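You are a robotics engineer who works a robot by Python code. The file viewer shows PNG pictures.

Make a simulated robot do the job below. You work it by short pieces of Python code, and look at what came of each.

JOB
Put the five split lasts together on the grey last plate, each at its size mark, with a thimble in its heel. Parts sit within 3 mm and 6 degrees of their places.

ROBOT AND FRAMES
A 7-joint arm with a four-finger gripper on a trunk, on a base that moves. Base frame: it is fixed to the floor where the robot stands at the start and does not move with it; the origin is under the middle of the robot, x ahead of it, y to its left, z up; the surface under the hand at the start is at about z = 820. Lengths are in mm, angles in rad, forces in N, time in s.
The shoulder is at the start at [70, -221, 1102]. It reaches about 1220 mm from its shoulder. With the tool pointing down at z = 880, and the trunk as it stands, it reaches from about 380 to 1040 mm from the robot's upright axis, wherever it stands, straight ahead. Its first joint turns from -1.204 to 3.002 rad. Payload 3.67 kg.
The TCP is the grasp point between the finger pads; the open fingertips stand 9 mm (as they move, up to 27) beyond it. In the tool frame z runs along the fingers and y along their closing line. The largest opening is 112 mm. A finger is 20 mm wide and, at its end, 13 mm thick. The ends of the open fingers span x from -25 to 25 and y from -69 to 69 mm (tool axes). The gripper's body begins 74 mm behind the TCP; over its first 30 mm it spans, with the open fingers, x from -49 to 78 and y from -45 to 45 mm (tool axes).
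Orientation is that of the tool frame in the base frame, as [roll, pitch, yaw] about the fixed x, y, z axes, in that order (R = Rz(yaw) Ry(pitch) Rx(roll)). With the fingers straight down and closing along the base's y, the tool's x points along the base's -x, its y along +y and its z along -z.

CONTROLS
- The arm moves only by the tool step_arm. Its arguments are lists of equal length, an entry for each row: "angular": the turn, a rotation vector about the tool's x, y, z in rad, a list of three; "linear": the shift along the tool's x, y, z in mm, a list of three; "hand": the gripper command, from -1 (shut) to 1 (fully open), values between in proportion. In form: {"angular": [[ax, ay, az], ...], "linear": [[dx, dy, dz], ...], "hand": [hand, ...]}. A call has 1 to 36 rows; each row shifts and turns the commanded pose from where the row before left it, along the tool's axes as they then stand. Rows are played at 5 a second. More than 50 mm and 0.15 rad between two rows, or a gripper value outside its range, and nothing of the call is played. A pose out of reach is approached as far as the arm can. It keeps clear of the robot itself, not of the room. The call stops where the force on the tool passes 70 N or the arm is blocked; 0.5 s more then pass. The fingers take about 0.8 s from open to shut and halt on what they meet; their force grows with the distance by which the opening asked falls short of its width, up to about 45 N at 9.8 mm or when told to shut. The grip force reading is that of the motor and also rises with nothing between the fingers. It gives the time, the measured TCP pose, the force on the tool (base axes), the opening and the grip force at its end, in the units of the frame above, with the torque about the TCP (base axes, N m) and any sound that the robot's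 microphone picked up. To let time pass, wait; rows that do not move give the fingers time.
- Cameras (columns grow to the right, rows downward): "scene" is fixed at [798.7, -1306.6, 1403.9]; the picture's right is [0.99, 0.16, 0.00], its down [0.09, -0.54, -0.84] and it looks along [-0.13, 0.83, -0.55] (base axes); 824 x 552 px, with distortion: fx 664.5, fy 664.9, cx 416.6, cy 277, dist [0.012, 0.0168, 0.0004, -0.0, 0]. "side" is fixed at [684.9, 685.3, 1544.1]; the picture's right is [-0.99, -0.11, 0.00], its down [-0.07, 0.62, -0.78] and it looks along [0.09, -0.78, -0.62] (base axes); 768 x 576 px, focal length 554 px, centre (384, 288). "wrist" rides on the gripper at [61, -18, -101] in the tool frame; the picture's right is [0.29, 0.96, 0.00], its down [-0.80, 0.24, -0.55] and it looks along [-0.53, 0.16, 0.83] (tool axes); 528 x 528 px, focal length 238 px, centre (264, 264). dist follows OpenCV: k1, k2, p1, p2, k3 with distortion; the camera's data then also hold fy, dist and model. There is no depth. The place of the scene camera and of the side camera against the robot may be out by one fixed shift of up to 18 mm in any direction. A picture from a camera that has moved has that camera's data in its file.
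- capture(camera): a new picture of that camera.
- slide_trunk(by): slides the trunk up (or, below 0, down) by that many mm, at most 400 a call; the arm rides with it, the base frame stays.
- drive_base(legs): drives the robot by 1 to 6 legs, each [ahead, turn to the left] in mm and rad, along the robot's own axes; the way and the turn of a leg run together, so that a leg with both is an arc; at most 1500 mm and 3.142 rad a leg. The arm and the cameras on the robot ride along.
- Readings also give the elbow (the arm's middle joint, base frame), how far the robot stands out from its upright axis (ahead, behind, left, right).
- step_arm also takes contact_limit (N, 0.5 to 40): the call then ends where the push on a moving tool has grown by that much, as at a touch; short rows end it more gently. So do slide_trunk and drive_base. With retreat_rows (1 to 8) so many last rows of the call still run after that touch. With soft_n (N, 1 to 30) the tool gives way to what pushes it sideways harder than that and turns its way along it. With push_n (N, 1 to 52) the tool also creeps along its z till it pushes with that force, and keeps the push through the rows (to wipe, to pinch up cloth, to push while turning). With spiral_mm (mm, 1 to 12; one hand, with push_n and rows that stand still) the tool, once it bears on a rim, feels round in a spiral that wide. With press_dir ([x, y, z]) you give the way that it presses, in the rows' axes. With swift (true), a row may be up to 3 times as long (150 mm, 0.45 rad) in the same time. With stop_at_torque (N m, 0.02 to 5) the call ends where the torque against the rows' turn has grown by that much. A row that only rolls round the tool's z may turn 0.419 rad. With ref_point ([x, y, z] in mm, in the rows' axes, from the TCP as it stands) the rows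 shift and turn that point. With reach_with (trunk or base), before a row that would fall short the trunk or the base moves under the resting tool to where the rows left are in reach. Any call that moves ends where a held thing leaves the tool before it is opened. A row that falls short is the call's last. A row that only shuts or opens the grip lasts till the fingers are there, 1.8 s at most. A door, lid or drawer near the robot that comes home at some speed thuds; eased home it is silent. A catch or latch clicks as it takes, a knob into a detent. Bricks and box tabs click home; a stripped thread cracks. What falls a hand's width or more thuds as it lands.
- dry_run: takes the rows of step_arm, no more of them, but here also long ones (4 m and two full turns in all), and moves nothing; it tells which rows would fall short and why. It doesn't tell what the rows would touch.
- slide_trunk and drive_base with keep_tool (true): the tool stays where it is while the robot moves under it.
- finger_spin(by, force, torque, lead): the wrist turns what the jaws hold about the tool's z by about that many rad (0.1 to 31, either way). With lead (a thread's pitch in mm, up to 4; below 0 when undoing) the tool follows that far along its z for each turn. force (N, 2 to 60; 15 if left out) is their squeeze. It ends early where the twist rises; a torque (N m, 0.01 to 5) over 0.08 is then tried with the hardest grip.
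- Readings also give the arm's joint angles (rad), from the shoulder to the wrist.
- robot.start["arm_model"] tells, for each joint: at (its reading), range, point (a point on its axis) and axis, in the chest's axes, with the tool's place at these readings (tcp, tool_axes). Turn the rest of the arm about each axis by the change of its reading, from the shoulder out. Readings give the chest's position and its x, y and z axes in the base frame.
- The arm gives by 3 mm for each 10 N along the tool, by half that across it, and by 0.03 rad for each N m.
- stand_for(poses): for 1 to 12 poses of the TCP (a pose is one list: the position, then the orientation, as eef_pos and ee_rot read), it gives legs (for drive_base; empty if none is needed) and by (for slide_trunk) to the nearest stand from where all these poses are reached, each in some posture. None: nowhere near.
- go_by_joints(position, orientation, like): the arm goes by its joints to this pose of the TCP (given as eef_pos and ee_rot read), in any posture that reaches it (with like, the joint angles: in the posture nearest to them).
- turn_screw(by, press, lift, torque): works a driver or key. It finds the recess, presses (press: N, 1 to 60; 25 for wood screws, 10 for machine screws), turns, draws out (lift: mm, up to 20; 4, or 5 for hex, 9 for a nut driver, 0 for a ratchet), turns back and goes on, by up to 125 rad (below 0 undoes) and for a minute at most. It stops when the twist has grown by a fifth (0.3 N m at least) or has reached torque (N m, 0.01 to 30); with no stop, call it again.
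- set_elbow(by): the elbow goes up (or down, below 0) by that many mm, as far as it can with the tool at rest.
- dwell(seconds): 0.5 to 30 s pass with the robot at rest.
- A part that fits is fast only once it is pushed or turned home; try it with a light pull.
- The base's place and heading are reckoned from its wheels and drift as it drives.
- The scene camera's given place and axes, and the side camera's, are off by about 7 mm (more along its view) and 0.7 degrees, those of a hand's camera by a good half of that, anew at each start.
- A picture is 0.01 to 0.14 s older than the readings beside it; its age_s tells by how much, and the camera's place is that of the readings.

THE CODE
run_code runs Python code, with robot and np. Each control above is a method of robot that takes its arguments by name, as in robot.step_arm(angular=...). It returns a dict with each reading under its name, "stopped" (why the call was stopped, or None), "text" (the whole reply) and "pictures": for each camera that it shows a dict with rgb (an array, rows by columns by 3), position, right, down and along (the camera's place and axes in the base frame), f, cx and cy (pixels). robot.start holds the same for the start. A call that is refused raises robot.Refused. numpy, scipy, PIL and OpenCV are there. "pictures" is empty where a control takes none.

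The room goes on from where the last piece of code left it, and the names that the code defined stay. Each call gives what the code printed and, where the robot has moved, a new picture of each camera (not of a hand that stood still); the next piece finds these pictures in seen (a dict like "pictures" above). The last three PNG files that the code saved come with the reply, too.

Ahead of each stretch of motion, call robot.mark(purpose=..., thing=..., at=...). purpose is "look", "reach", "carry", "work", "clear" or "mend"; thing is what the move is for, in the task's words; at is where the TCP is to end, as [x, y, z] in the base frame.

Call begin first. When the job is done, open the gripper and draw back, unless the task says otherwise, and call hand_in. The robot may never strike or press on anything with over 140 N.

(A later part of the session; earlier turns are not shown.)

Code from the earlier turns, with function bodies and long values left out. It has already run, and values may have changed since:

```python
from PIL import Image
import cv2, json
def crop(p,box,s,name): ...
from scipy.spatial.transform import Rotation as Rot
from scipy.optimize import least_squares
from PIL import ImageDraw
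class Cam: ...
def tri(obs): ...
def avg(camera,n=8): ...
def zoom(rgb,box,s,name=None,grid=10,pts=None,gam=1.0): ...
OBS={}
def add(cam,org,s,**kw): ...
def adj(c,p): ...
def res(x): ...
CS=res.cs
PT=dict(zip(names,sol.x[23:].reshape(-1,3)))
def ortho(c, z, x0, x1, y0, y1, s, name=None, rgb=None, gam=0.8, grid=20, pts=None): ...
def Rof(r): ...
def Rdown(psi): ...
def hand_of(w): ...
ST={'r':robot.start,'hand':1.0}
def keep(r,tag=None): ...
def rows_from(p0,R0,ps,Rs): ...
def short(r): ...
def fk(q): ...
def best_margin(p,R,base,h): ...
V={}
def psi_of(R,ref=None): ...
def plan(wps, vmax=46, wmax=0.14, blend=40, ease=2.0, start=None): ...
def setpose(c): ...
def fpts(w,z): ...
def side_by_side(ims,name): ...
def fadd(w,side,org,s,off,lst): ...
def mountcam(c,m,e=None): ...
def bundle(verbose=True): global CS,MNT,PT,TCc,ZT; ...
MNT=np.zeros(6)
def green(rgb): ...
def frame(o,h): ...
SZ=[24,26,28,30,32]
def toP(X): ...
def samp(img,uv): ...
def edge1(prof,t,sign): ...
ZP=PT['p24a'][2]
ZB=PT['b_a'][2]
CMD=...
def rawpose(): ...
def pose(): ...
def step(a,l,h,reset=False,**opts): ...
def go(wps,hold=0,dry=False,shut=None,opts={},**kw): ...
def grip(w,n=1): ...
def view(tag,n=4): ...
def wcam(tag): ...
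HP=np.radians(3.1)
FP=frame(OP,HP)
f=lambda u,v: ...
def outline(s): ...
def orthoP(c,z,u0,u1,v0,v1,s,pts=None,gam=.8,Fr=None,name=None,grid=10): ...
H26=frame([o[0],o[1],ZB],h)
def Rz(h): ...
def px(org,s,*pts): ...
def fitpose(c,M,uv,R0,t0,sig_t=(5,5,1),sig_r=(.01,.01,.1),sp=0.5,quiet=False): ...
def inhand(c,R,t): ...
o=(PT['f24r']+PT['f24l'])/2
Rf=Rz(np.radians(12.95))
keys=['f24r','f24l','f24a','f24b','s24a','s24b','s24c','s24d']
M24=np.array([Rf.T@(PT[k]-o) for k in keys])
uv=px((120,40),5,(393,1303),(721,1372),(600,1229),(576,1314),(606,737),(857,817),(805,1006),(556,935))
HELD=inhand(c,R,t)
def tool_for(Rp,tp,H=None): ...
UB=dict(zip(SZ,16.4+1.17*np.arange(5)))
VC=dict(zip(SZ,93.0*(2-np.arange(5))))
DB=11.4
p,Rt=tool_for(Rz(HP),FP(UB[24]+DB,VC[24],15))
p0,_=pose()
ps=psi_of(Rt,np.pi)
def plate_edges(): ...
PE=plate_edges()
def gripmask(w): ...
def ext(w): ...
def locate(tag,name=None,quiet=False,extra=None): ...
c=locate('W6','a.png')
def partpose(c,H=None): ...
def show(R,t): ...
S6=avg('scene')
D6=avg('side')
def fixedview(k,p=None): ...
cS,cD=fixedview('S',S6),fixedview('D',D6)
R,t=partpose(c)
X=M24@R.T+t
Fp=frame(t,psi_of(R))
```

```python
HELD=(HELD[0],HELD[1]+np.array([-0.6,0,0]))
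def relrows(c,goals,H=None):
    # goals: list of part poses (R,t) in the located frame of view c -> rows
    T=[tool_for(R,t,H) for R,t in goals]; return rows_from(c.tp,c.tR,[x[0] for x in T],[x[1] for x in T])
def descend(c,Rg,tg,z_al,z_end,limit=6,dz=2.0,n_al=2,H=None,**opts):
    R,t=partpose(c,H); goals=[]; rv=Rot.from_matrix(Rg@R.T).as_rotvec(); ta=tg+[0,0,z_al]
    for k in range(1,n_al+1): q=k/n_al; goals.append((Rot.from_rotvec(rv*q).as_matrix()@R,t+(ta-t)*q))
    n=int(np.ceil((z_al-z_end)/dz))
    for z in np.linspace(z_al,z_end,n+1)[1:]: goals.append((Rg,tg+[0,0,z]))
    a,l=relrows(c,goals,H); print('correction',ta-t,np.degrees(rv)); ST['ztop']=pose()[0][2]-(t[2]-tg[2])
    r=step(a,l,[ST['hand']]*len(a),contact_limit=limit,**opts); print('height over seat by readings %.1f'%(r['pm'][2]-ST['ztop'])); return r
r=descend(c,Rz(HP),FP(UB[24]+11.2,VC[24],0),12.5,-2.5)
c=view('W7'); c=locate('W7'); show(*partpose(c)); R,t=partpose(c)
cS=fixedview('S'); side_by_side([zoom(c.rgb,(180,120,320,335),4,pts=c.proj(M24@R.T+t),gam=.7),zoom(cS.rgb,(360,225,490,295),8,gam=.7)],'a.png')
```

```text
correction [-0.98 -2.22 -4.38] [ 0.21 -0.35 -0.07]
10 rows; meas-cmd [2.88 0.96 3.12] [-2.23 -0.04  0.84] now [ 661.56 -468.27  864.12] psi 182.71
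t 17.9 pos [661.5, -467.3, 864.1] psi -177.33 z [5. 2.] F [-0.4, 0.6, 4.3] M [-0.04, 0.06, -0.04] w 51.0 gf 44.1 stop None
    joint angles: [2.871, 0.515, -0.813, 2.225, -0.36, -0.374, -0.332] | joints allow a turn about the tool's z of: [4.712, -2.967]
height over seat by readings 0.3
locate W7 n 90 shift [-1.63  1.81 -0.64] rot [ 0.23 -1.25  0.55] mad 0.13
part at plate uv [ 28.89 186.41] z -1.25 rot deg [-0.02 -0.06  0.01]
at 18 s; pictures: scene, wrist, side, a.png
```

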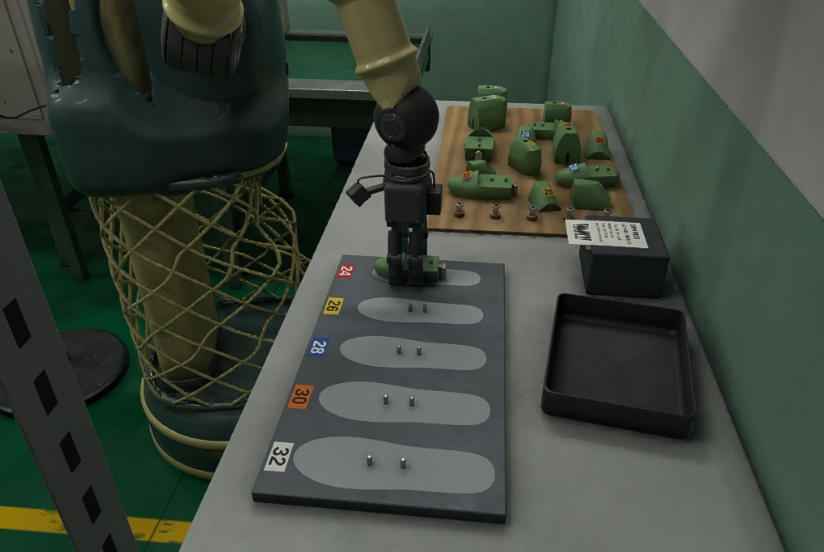

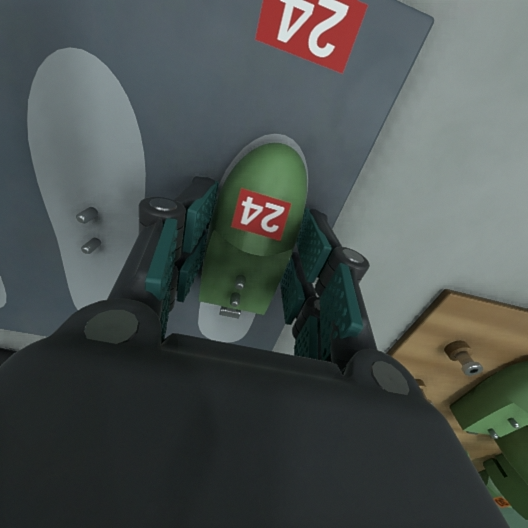

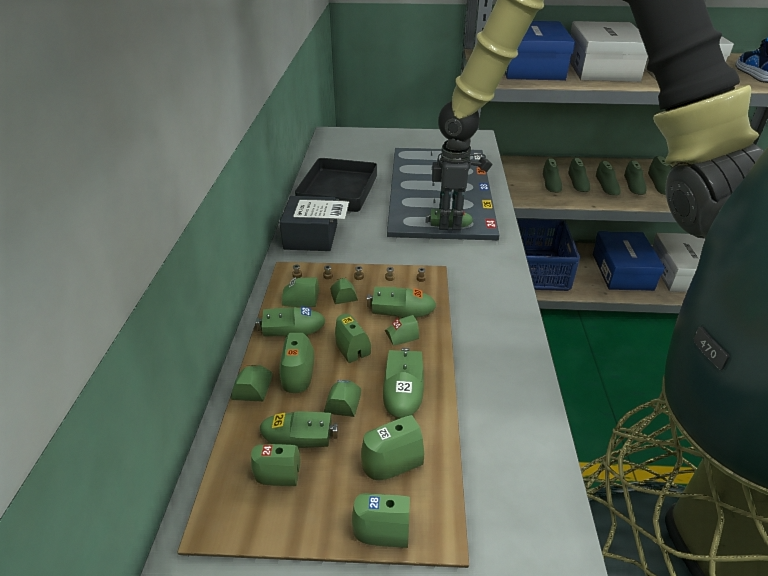

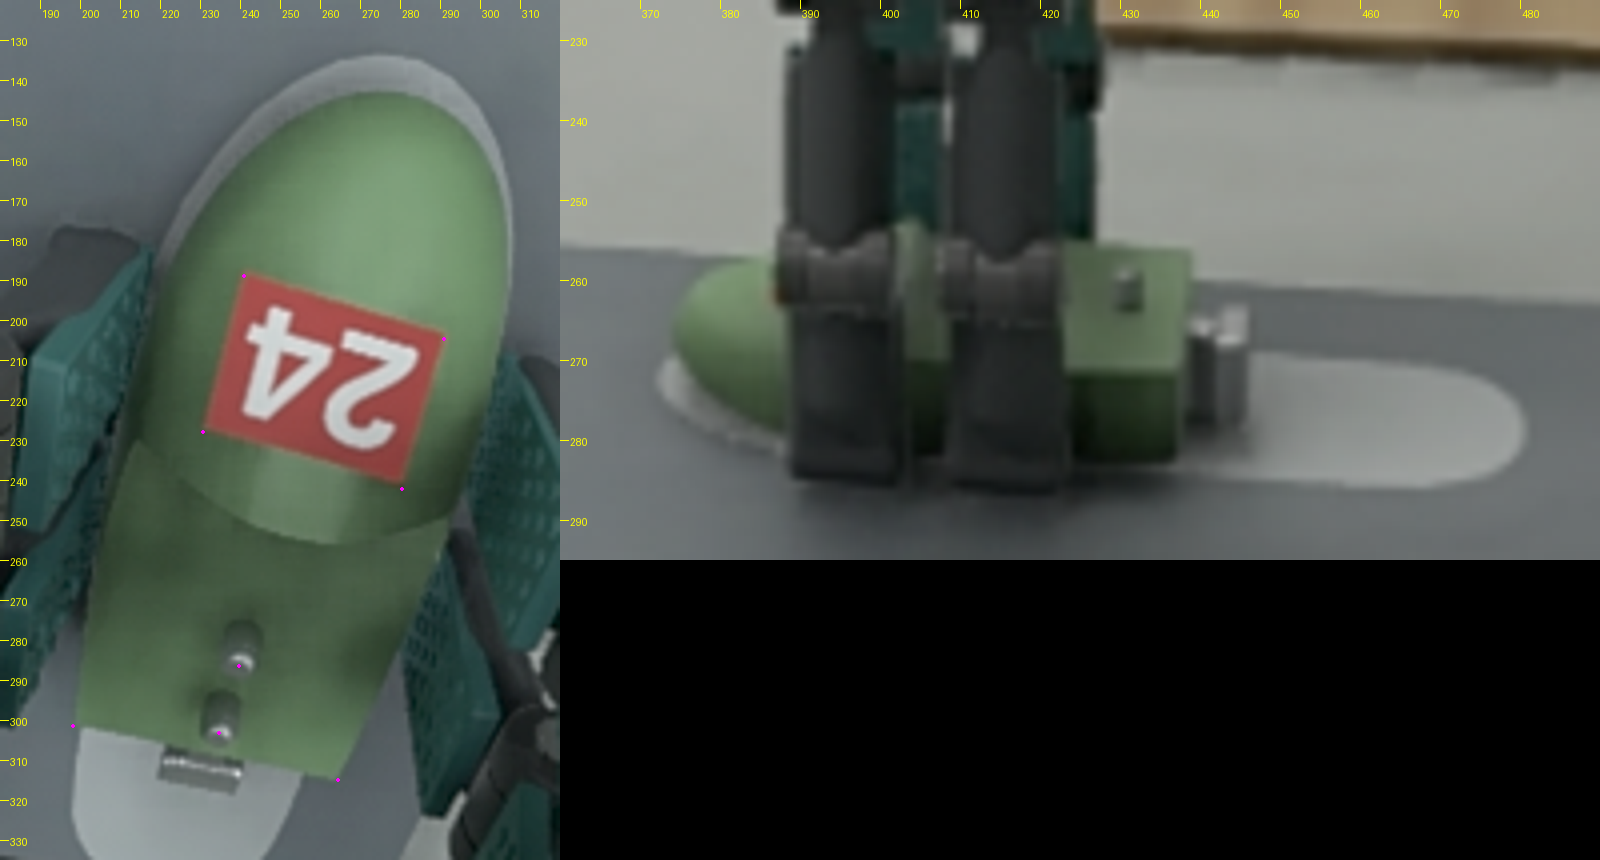

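```python
robot.mark(purpose='work',thing='forepart of last 24',at=list(pose()[0]))
r=step([[0,0,0]]*3,[[0,0,1.7],[0,0,1.7],[0,0,0]],[-1]*3,reset=True)
c=view('W8'); c=locate('W8'); show(*partpose(c)); print(r['text'])
```

```text
3 rows; meas-cmd [ 0.02 -0.02  3.36] [-2.01  1.54  0.36] now [ 661.6  -468.28  864.08] psi 182.73
t 18.6 pos [661.5, -467.3, 864.1] psi -177.33 z [ 3. -0.] F [-3.0, -3.0, 11.1] M [0.0, 0.15, -0.02] w 51.0 gf 45.2 stop None
    joint angles: [2.868, 0.515, -0.812, 2.222, -0.36, -0.375, -0.332] | joints allow a turn about the tool's z of: [4.712, -2.967]
locate W8 n 89 shift [-1.62  1.83 -0.65] rot [ 1.07 -1.21  0.43] mad 0.12
part at plate uv [ 28.9 186.4] z -1.35 rot deg [-0.05  0.    0.01]
t: 18.6
eef_pos: [661.5, -467.3, 864.1]
ee_rot: [-3.141, 0.003, -3.095]
wrist_force: [-3.0, -3.0, 11.1]
moment: [0.0, 0.15, -0.02]
grip_width: 51.0
gripper_force: 45.2
joint angles: [2.868, 0.515, -0.812, 2.222, -0.36, -0.375, -0.332]
elbow: [462.7, -396.6, 1517.7]
joints allow a turn about the tool's z of: [4.712, -2.967]
trunk travel left (down, up): [-550.0, 290.0]
robot x, y, heading: [111.0, 15.3, 0.304]
stands out: [448.0, 280.0, 300.0, 692.0]
chest position: [111.5, 16.2, 1101.6]
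chest axes: [[0.9548, 0.2973, 0.0006], [-0.2973, 0.9548, -0.0001], [-0.0006, -0.0001, 1.0]]
at 19 s; pictures: scene, wrist, side
```

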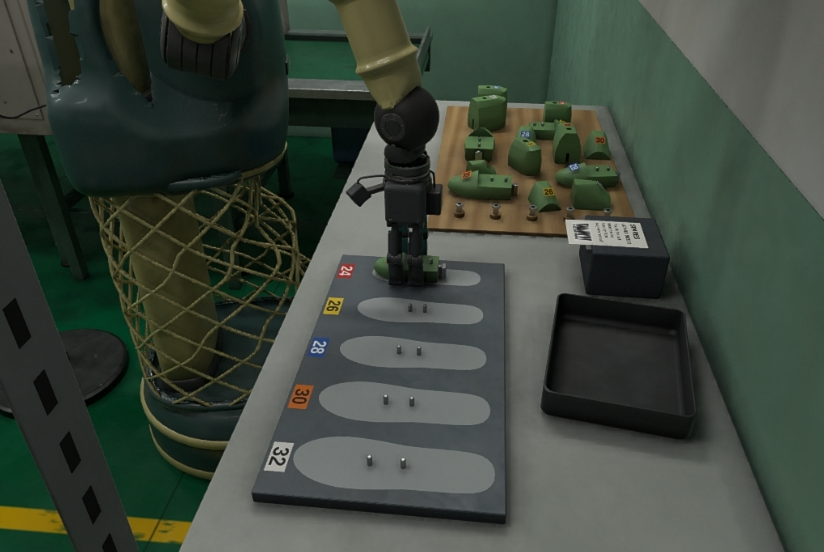

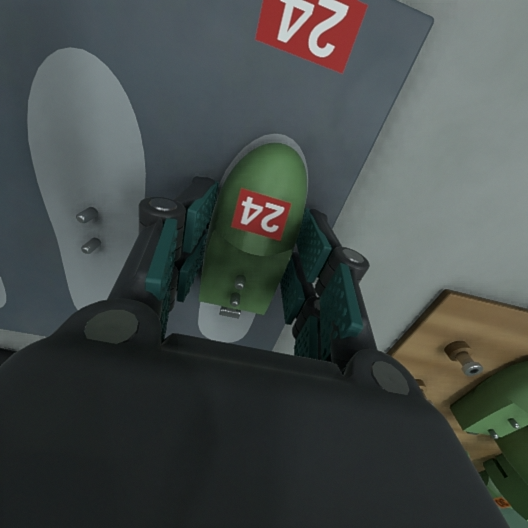

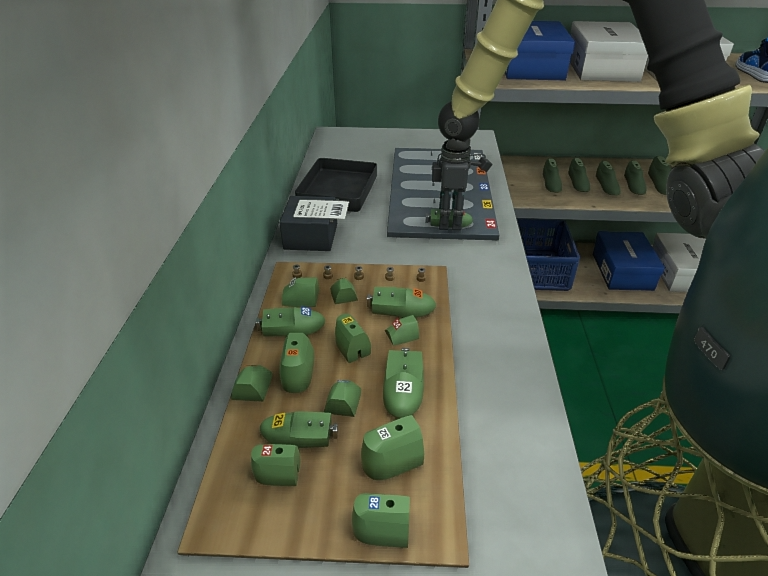

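```python
def face(c,o,h,s0,t0,t1,z0,z1,s,gam=.7,pts=None):
    Fr=frame(o,h); ts=t1-(np.arange(int((t1-t0)*s))+.5)/s; zs=z1-(np.arange(int((z1-z0)*s))+.5)/s
    T,Z=np.meshgrid(ts,zs); uv=c.proj(Fr(s0+0*T,T,Z))-.5
    im=cv2.remap(c.rgb,uv[...,0].astype(np.float32),uv[...,1].astype(np.float32),cv2.INTER_CUBIC); im=Image.fromarray((255*(im/255.)**gam).astype(np.uint8)); d=ImageDraw.Draw(im)
    for z in range(int(z0//10+1)*10,int(z1),10): d.line([0,(z1-z)*s,8,(z1-z)*s],fill='yellow'); d.text((10,(z1-z)*s-5),str(z),fill='yellow')
    for y in range(int(t0//10+1)*10,int(t1),10): d.line([(t1-y)*s,0,(t1-y)*s,8],fill='yellow'); d.text(((t1-y)*s-8,10),str(y),fill='yellow')
    if pts is not None:
        for p in pts: a,b=(t1-p[0])*s,(z1-p[1])*s; d.ellipse([a-1.2,b-1.2,a+1.2,b+1.2],fill=(255,0,255))
    return im
o24=np.r_[((PT['k24r']+PT['k24l'])/2)[:2],ZB]
cs=CS['S']; a=cs.onz(px((435,75),8,(1030,467),(1134,470)),PT['h30'][2]); o30=np.r_[a.mean(0)[:2],ZB]; h30=np.arctan2(*(PT['h30']-o30)[[1,0]])
cd=CS['D']; a=cd.onz(px((245,255),7,(761,568),(836,543)),PT['h26'][2]); o26=np.r_[H26(0)[:2],ZB]; h26=np.arctan2(*(PT['h26']-o26)[[1,0]])
side_by_side([face(CS['W4'],o24,np.radians(6.8),0,-30,30,-5,75,8),face(cs,o30,h30,0,-35,35,-5,75,8),face(cd,o26,h26,0,-30,30,-5,75,8)],'a.png')
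print(o30,np.degrees(h30),o26,np.degrees(h26))
H24=frame(o24,np.radians(6.8))
side_by_side([orthoP(CS['W3'],z,-30,80,-70,30,7,Fr=H24) for z in(15,25)],'b.png')
```

```text
[910.71   8.37 826.3 ] 93.66550066900206 [808.94  -5.77 826.3 ] -54.29696270343655
at 19 s; pictures: a.png, b.png
```

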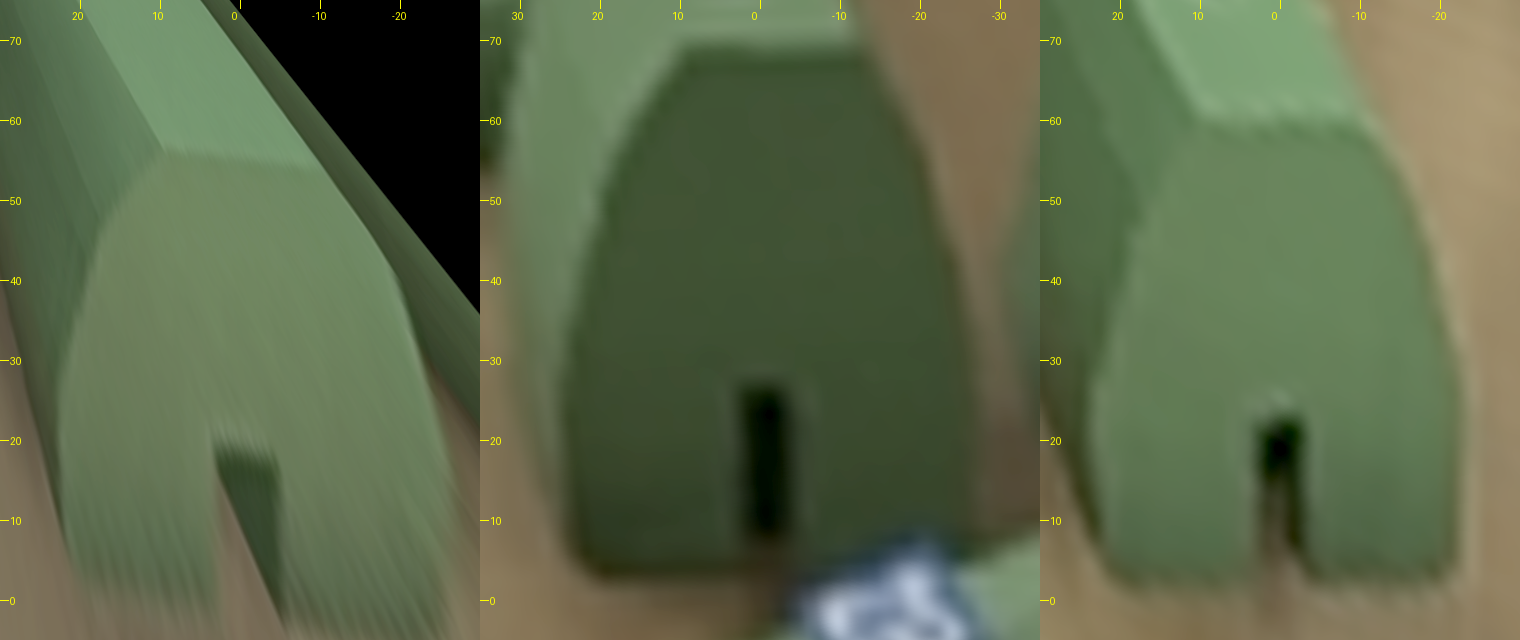

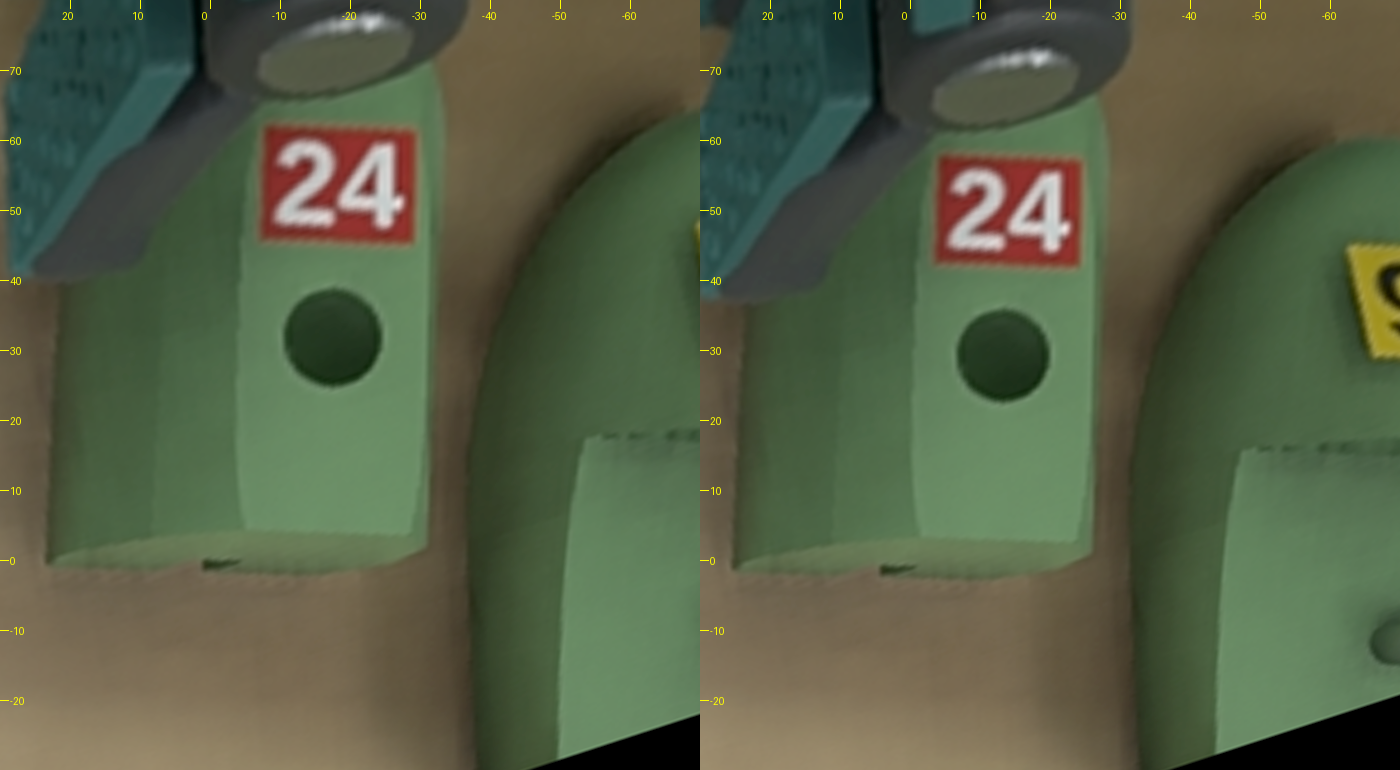

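```python
ZS=ZB+1.3
def leave(w,wps,**kw):
    # open in place, then fly on, in one call
    ST['hand']=hand_of(w); a,l,h,Q=plan(wps,**kw); a=[[0,0,0]]+a; l=[[0,0,0]]+l; h=[hand_of(w)]+h
    t=robot.dry_run(angular=a,linear=l,hand=h)['text'] if len(a)<=36 else 'rows %d'%len(a)
    if 'every row is in reach' not in t: ST['hand']=-1; raise Exception(t)
    return step(a,l,h)
def release(w,up,**kw):
    p0,_=pose(); ST['hand']=hand_of(w); 
g=H24(27,1); ps=np.pi+np.radians(6.8); p0,_=pose()
robot.mark(purpose='reach',thing='heel of last 24',at=[g[0],g[1],864])
r=leave(62,[(p0[0],p0[1],945,ST['psi'],62,45),(g[0]-10,g[1]-45,955,ps,53,50),(g[0],g[1],918,ps,52)])
c=view('W9'); c=wcam('W9'); cS=fixedview('S')
side_by_side([orthoP(c,57,-15,80,-50,40,9,Fr=H24,pts=[(0,9.5),(0,-9.5),(20.7,0)]),zoom(cS.rgb,(360,235,490,295),6,gam=.7)],'a.png')
```

```text
21 rows; meas-cmd [-1.61 -2.5  -4.08] [ 5.29  4.03 -0.45] now [888.46 231.65 913.92] psi 186.78
t 25.4 pos [888.7, 231.6, 913.7] psi -173.15 z [-5.  6.] F [0.2, 0.6, 0.0] M [0.0, -0.03, 0.03] w 52.4 gf 0.1 stop None
    joint angles: [2.382, -0.227, 0.138, 1.56, 0.099, -0.799, 0.372] | joints allow a turn about the tool's z of: [0.175, -4.189]
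at 25 s; pictures: scene, wrist, side, a.png
```

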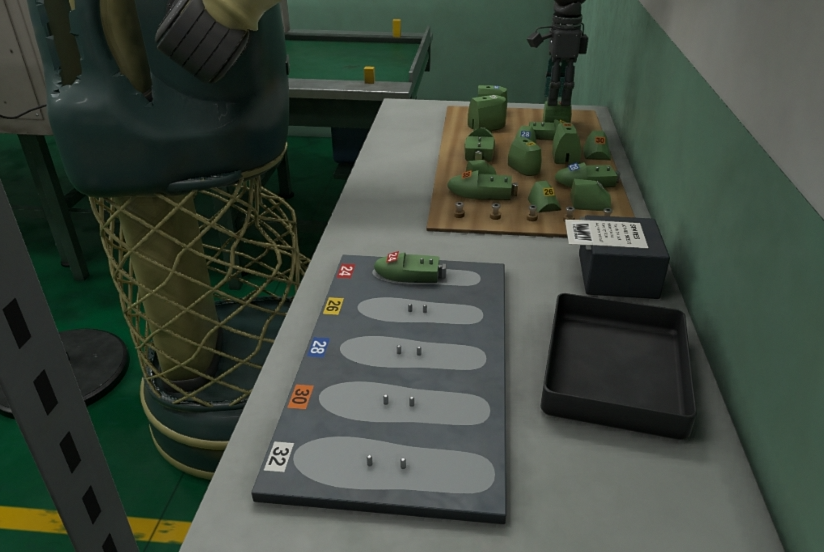

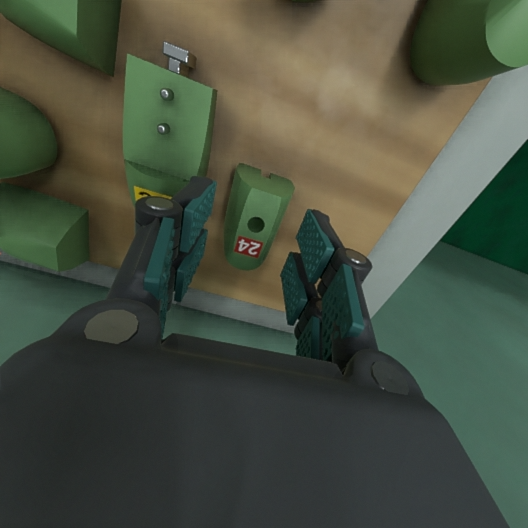

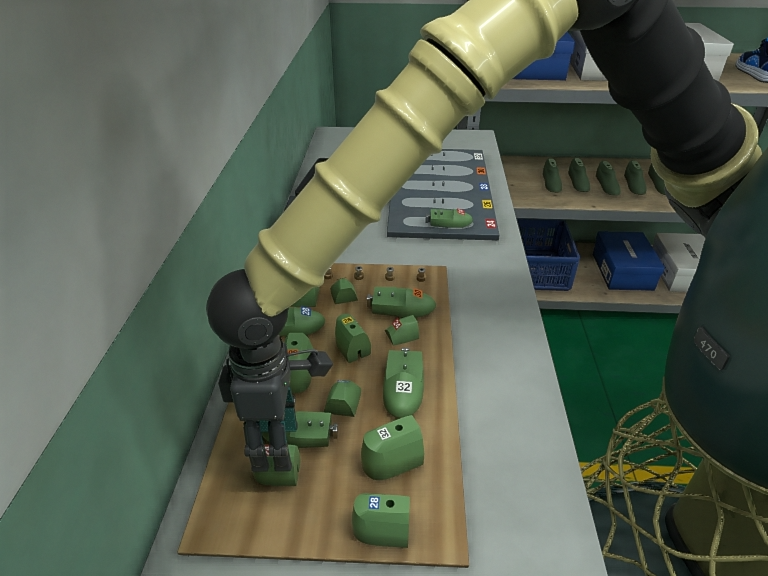

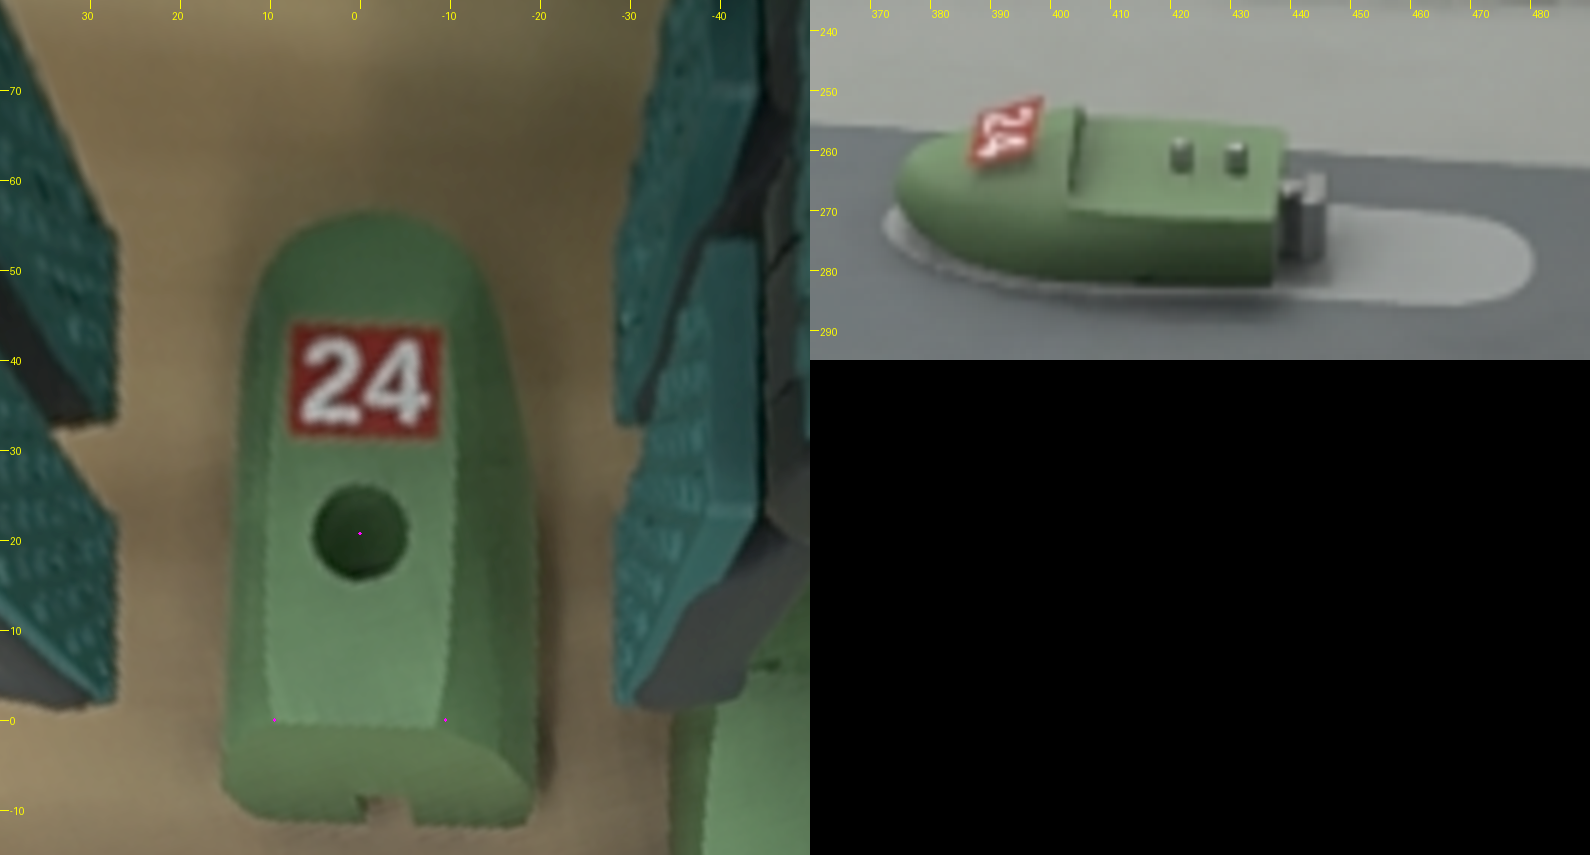

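```python
def step(a,l,h,touch=False,**opts):
    r=keep(robot.step_arm(angular=a,linear=l,hand=h,**opts)); ST['hand']=h[-1]
    p,R=pose()
    for ai,li in zip(a,l): p=p+R@np.array(li); R=R@Rot.from_rotvec(ai).as_matrix()
    p2,R2=rawpose(); pm=(p2+np.array(r['eef_pos']))/2; Rm=Rot.from_matrix([R2,Rof(r)]).mean().as_matrix()
    dp=pm-p; dr=Rot.from_matrix(Rm@R.T).as_rotvec(); al=ar=0.4
    if np.linalg.norm(dp)>3: al=0.8
    if touch or np.linalg.norm(r['wrist_force'])>3: al=ar=0.0
    if r['stopped'] or 'push_n' in opts or 'soft_n' in opts: al=1.0; ar=0.7 if np.linalg.norm(dr)<.02 else 1.0
    CMD['p']=p+al*dp; CMD['R']=Rot.from_rotvec(dr*ar).as_matrix()@R
    ST['psi']=psi_of(CMD['R'],ST['psi']-sum(x[2] for x in a)); r['pm']=pm; r['Rm']=Rm
    print(len(a),'rows; meas-cmd',dp,dr*1000,'cmd',CMD['p'],'psi %.2f'%np.degrees(ST['psi'])); short(r); return r
def view(tag,n=4):
    c=setpose(Cam(avg('wrist',n))); r=ST['r']; c.tag=tag; c.w=r['grip_width']; c.fp=r['pm']; c.fR=Rot.from_matrix([r['Rm'],CMD['R']]).mean().as_matrix(); V[tag]=c; return c
g=H24(27.5,0.5)
r=go([(g[0],g[1],900,ps,52,5),(g[0],g[1],864,ps,52)],vmax=10,ease=1,shut=0,opts=dict(contact_limit=6))
c=view('W10'); zoom(c.rgb,(150,130,360,345),6,'a.png',gam=.7)
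zoom(V['W9'].rgb,(100,20,310,280),5,'b.png',gam=.7)
```

```text
8 rows; meas-cmd [-0.39  2.21  0.39] [-2.64 -3.96 -0.09] cmd [890.46 234.6  864.16] psi 186.80
t 28.8 pos [890.2, 236.2, 864.7] psi -173.21 z [ 2. -3.] F [-1.1, 0.2, -0.1] M [0.04, 0.0, 0.05] w 43.2 gf 44.5 stop None
    joint angles: [2.316, -0.246, 0.127, 1.555, 0.098, -0.735, 0.379] | joints allow a turn about the tool's z of: [0.349, -4.189]
at 29 s; pictures: scene, wrist, side, a.png, b.png
```

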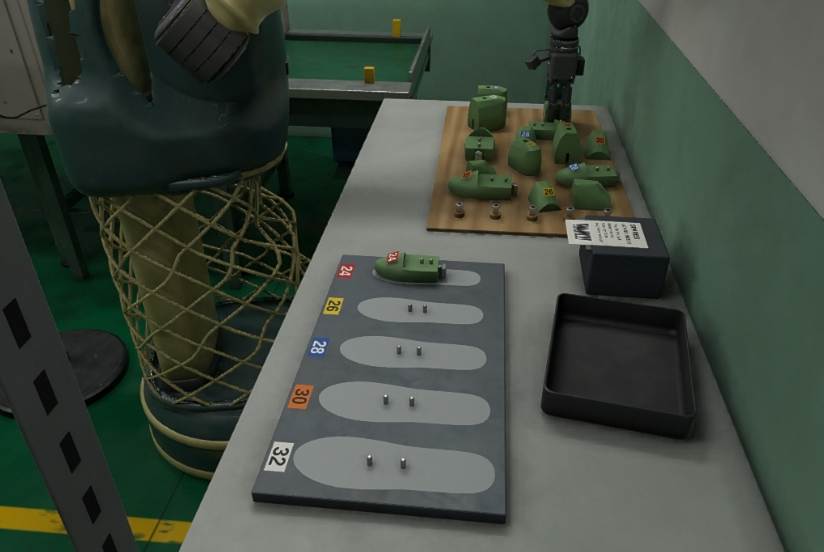

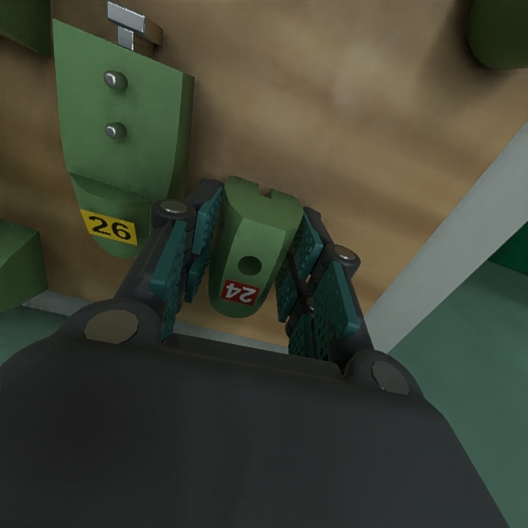

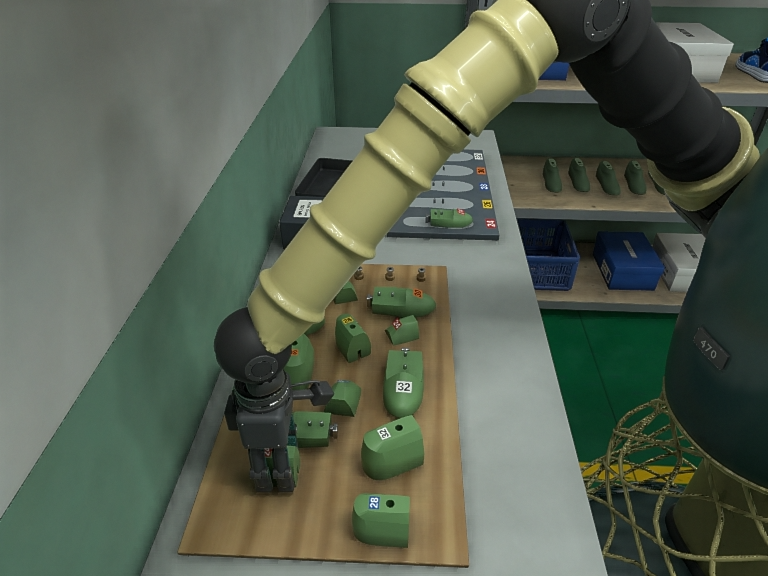

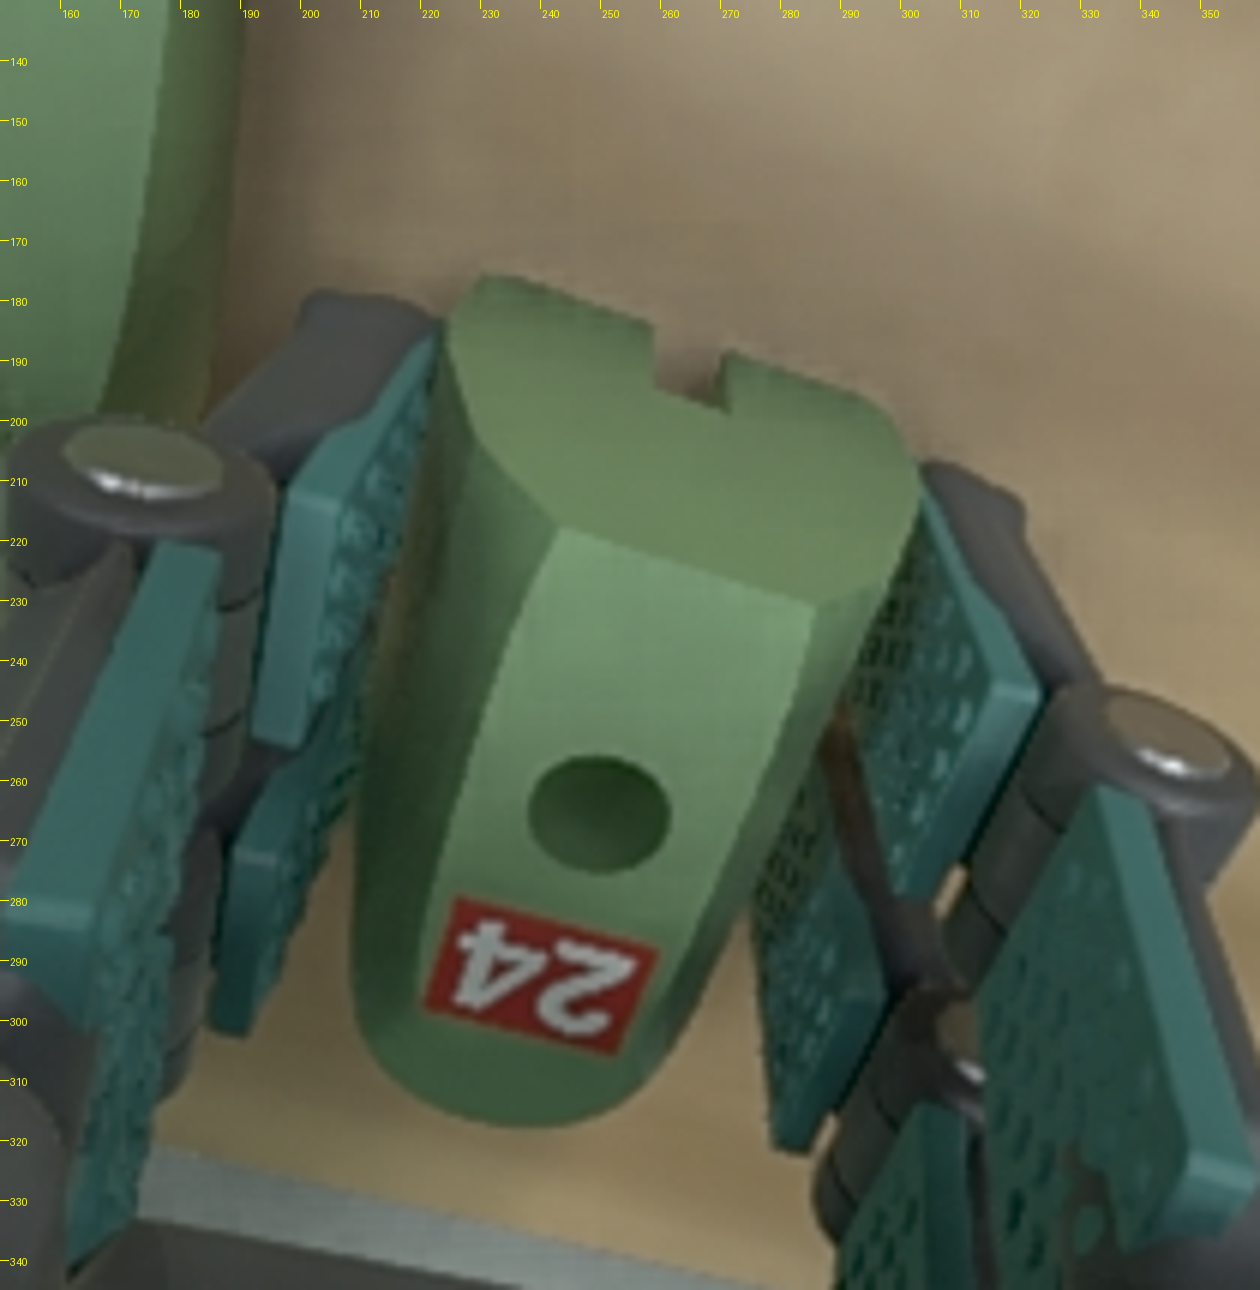

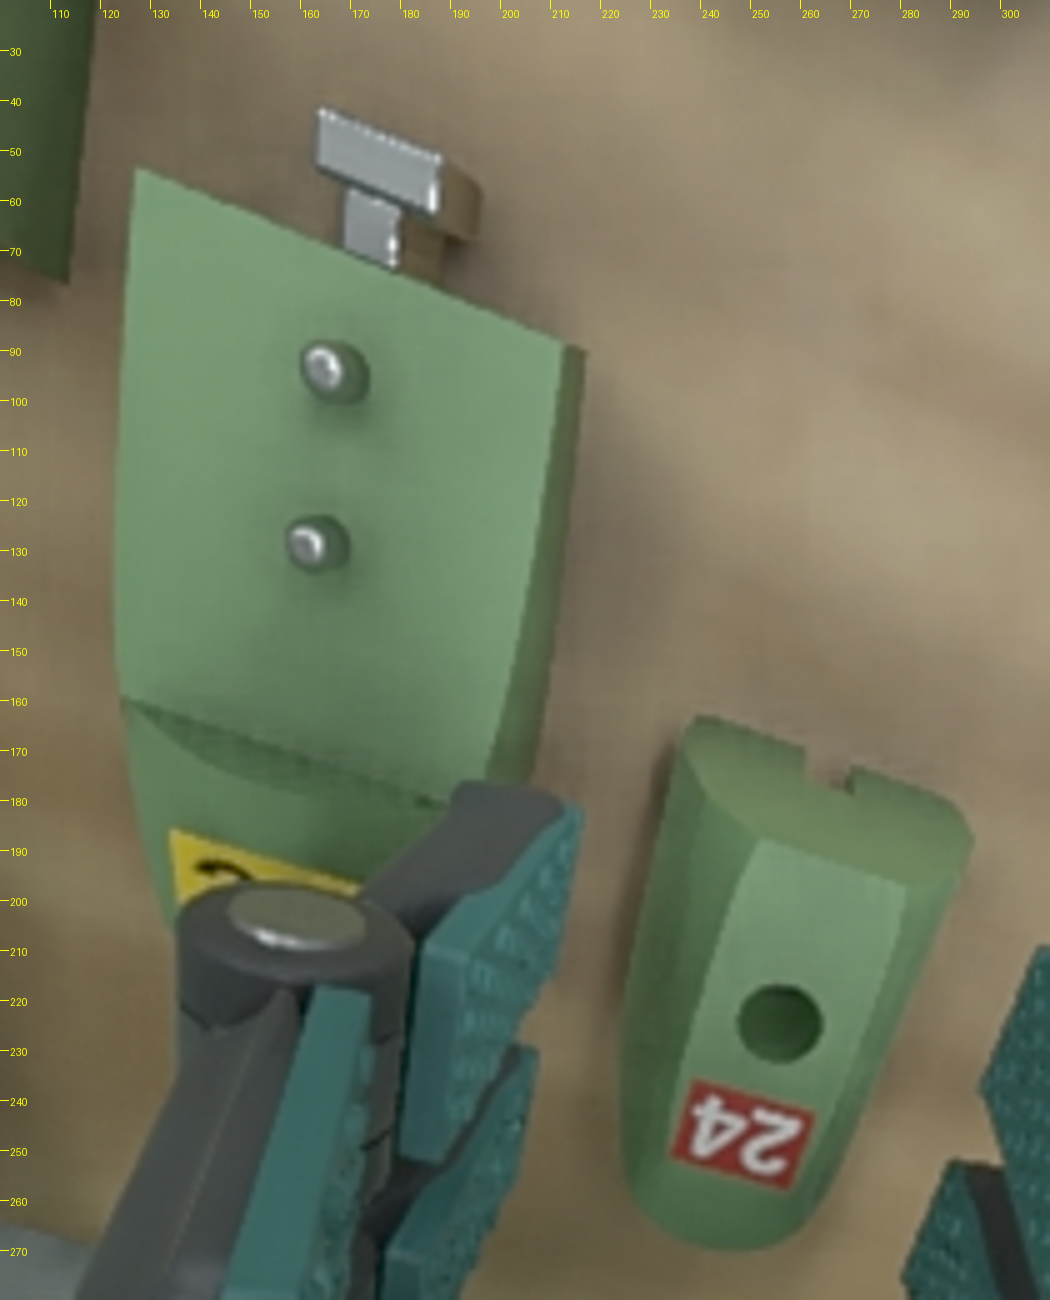

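```python
def fitmodel(model,p0,psig,obs,poses,zs,sig_cam=(.5,.002),tilt={},quiet=False):
    # obs: list of (cam, group, {name:uv}); poses: {group:(x,y,heading)}; tilt: {group:(sig_z,sig_tilt)}
    pk=list(p0); gs=list(poses); n=len(pk); m=n+6*len(gs)
    def unpack(x):
        P=dict(zip(pk,x[:n])); T={}
        for i,g in enumerate(gs):
            y=x[n+6*i:n+6*i+6]; T[g]=(Rot.from_rotvec([y[3],y[4],0]).as_matrix()@Rz(poses[g][2]+y[5]),np.array([poses[g][0],poses[g][1],zs])+y[:3])
        return P,T
    def res(x):
        P,T=unpack(x); M=model(**P); r=[[(P[k]-p0[k])/psig.get(k,3) for k in pk]]; res.r=[]; res.c=[]
        for i,g in enumerate(gs):
            sz,st=tilt.get(g,(.3,.001)); r.append(x[n+6*i:n+6*i+6]/[20,20,sz,st,st,.3])
        for j,(c,g,o) in enumerate(obs):
            e=x[m+6*j:m+6*j+6]; cc=c.copy(); d=Rot.from_rotvec(e[3:]).as_matrix(); piv=getattr(c,'tp',T[g][1]); cc.pos=piv+d@(c.pos-piv)+e[:3]; cc.R=d@c.R
            if hasattr(c,'tp'): cc.tp=c.tp+e[:3]; cc.tR=d@c.tR
            r.append(e/np.repeat(sig_cam,3)); X=np.array([M[k] for k in o])@T[g][0].T+T[g][1]; rr=cc.proj(X)-np.array(list(o.values())); r.append(rr.ravel()/.35); res.r.append(dict(zip(o,rr.round(1).tolist()))); res.c.append(cc)
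        return np.concatenate(r)
    x0=np.r_[[p0[k] for k in pk],np.zeros(6*(len(gs)+len(obs)))]; sc=np.r_[np.ones(n),np.tile([1,1,1,.01,.01,.01],len(gs)+len(obs))]
    s=least_squares(res,x0,x_scale=sc,loss='soft_l1'); res(s.x); P,T=unpack(s.x)
    if not quiet:
        print({k:round(float(v),2) for k,v in P.items()})
        for g in gs: print(g,T[g][1],'heading %.2f'%np.degrees(psi_of(T[g][0])),'tilt',np.degrees(T[g][0][:2,2]))
        for j,rr in enumerate(res.r): print('  view',j,'shift',s.x[m+6*j:m+6*j+3],'max res %.1f'%np.abs(list(rr.values())).max(),{k:v for k,v in rr.items() if np.abs(v).max()>.8})
    return P,T,res.c
def heel(H,wt,sh,sw,hs,l0,l1,lw):
    return dict(sr=(0,-sw,0),sl=(0,sw,0),ur=(0,-sw,sh),ul=(0,sw,sh),r=(0,-wt,H),l=(0,wt,H),h=(hs,0,H),a=(l0,-lw,H+.4),b=(l0,lw,H+.4),c=(l1,lw,H+.4),d=(l1,-lw,H+.4))
def pk(org,s,**kw): return {k:np.array(org)+np.array(v,float)/s for k,v in kw.items()}
fo=lambda v,m: {k:OBS[n][v] for k,n in m.items() if v in OBS[n]}
m24=dict(r='k24r',l='k24l',h='h24',a='k24a',b='k24b',c='k24c',d='k24d')
o9=pk((100,20),5,sr=(803,748),sl=(851,765),ur=(806,780),ul=(856,797),r=(761,839),l=(906,885),h=(780,1023),a=(693,1079),b=(815,1114),c=(790,1190),d=(671,1154))
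o10=pk((150,130),6,sr=(654,324),sl=(726,350),ur=(654,385),ul=(731,414),r=(561,527),l=(816,605),h=(599,814),a=(456,894),b=(660,948),c=(616,1058),d=(422,1008))
ph0=dict(H=56,wt=9.5,sh=21,sw=3.2,hs=20.7,l0=31.5,l1=44,lw=8.5); q=(o24[0],o24[1],np.radians(6.8))
PH,T,cs=fitmodel(heel,ph0,{},[(CS['W3'],'a',fo('W3',m24)),(CS['W4'],'a',fo('W4',m24)),(CS['D'],'a',fo('D',m24)),(CS['S'],'a',fo('S',m24)),(wcam('W9'),'a',o9),(wcam('W10'),'b',o10)],dict(a=q,b=q),ZS,tilt=dict(a=(1,.001),b=(1,.01)))
HELD=inhand(cs[-1],*T['b']); print(HELD[1],np.degrees(Rot.from_matrix(HELD[0]@Rdown(np.pi)).as_rotvec()))
zoom(V['W10'].rgb,(40,0,220,260),6,'a.png',gam=.7)
```

```text
{'H': 55.66, 'wt': 8.92, 'sh': 19.99, 'sw': 3.77, 'hs': 21.0, 'l0': 31.6, 'l1': 43.95, 'lw': 8.39}
a [862.96 230.68 827.5 ] heading 5.19 tilt [-0.01  0.01]
b [863.28 232.89 827.45] heading 4.62 tilt [ 0.11 -0.03]
  view 0 shift [-0.06  0.    0.07] max res 0.8 {}
  view 1 shift [-0.07 -0.1  -0.04] max res 0.6 {}
  view 2 shift [ 0.01 -0.11  0.08] max res 0.9 {'b': [-0.9, -0.1]}
  view 3 shift [ 0.02 -0.02 -0.06] max res 0.1 {}
  view 4 shift [ 0.11  0.25 -0.02] max res 0.6 {}
  view 5 shift [ 0.   -0.    0.04] max res 0.7 {}
[27.21  0.25 36.91] [-0.16  0.26  2.18]
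at 29 s; pictures: a.png
```

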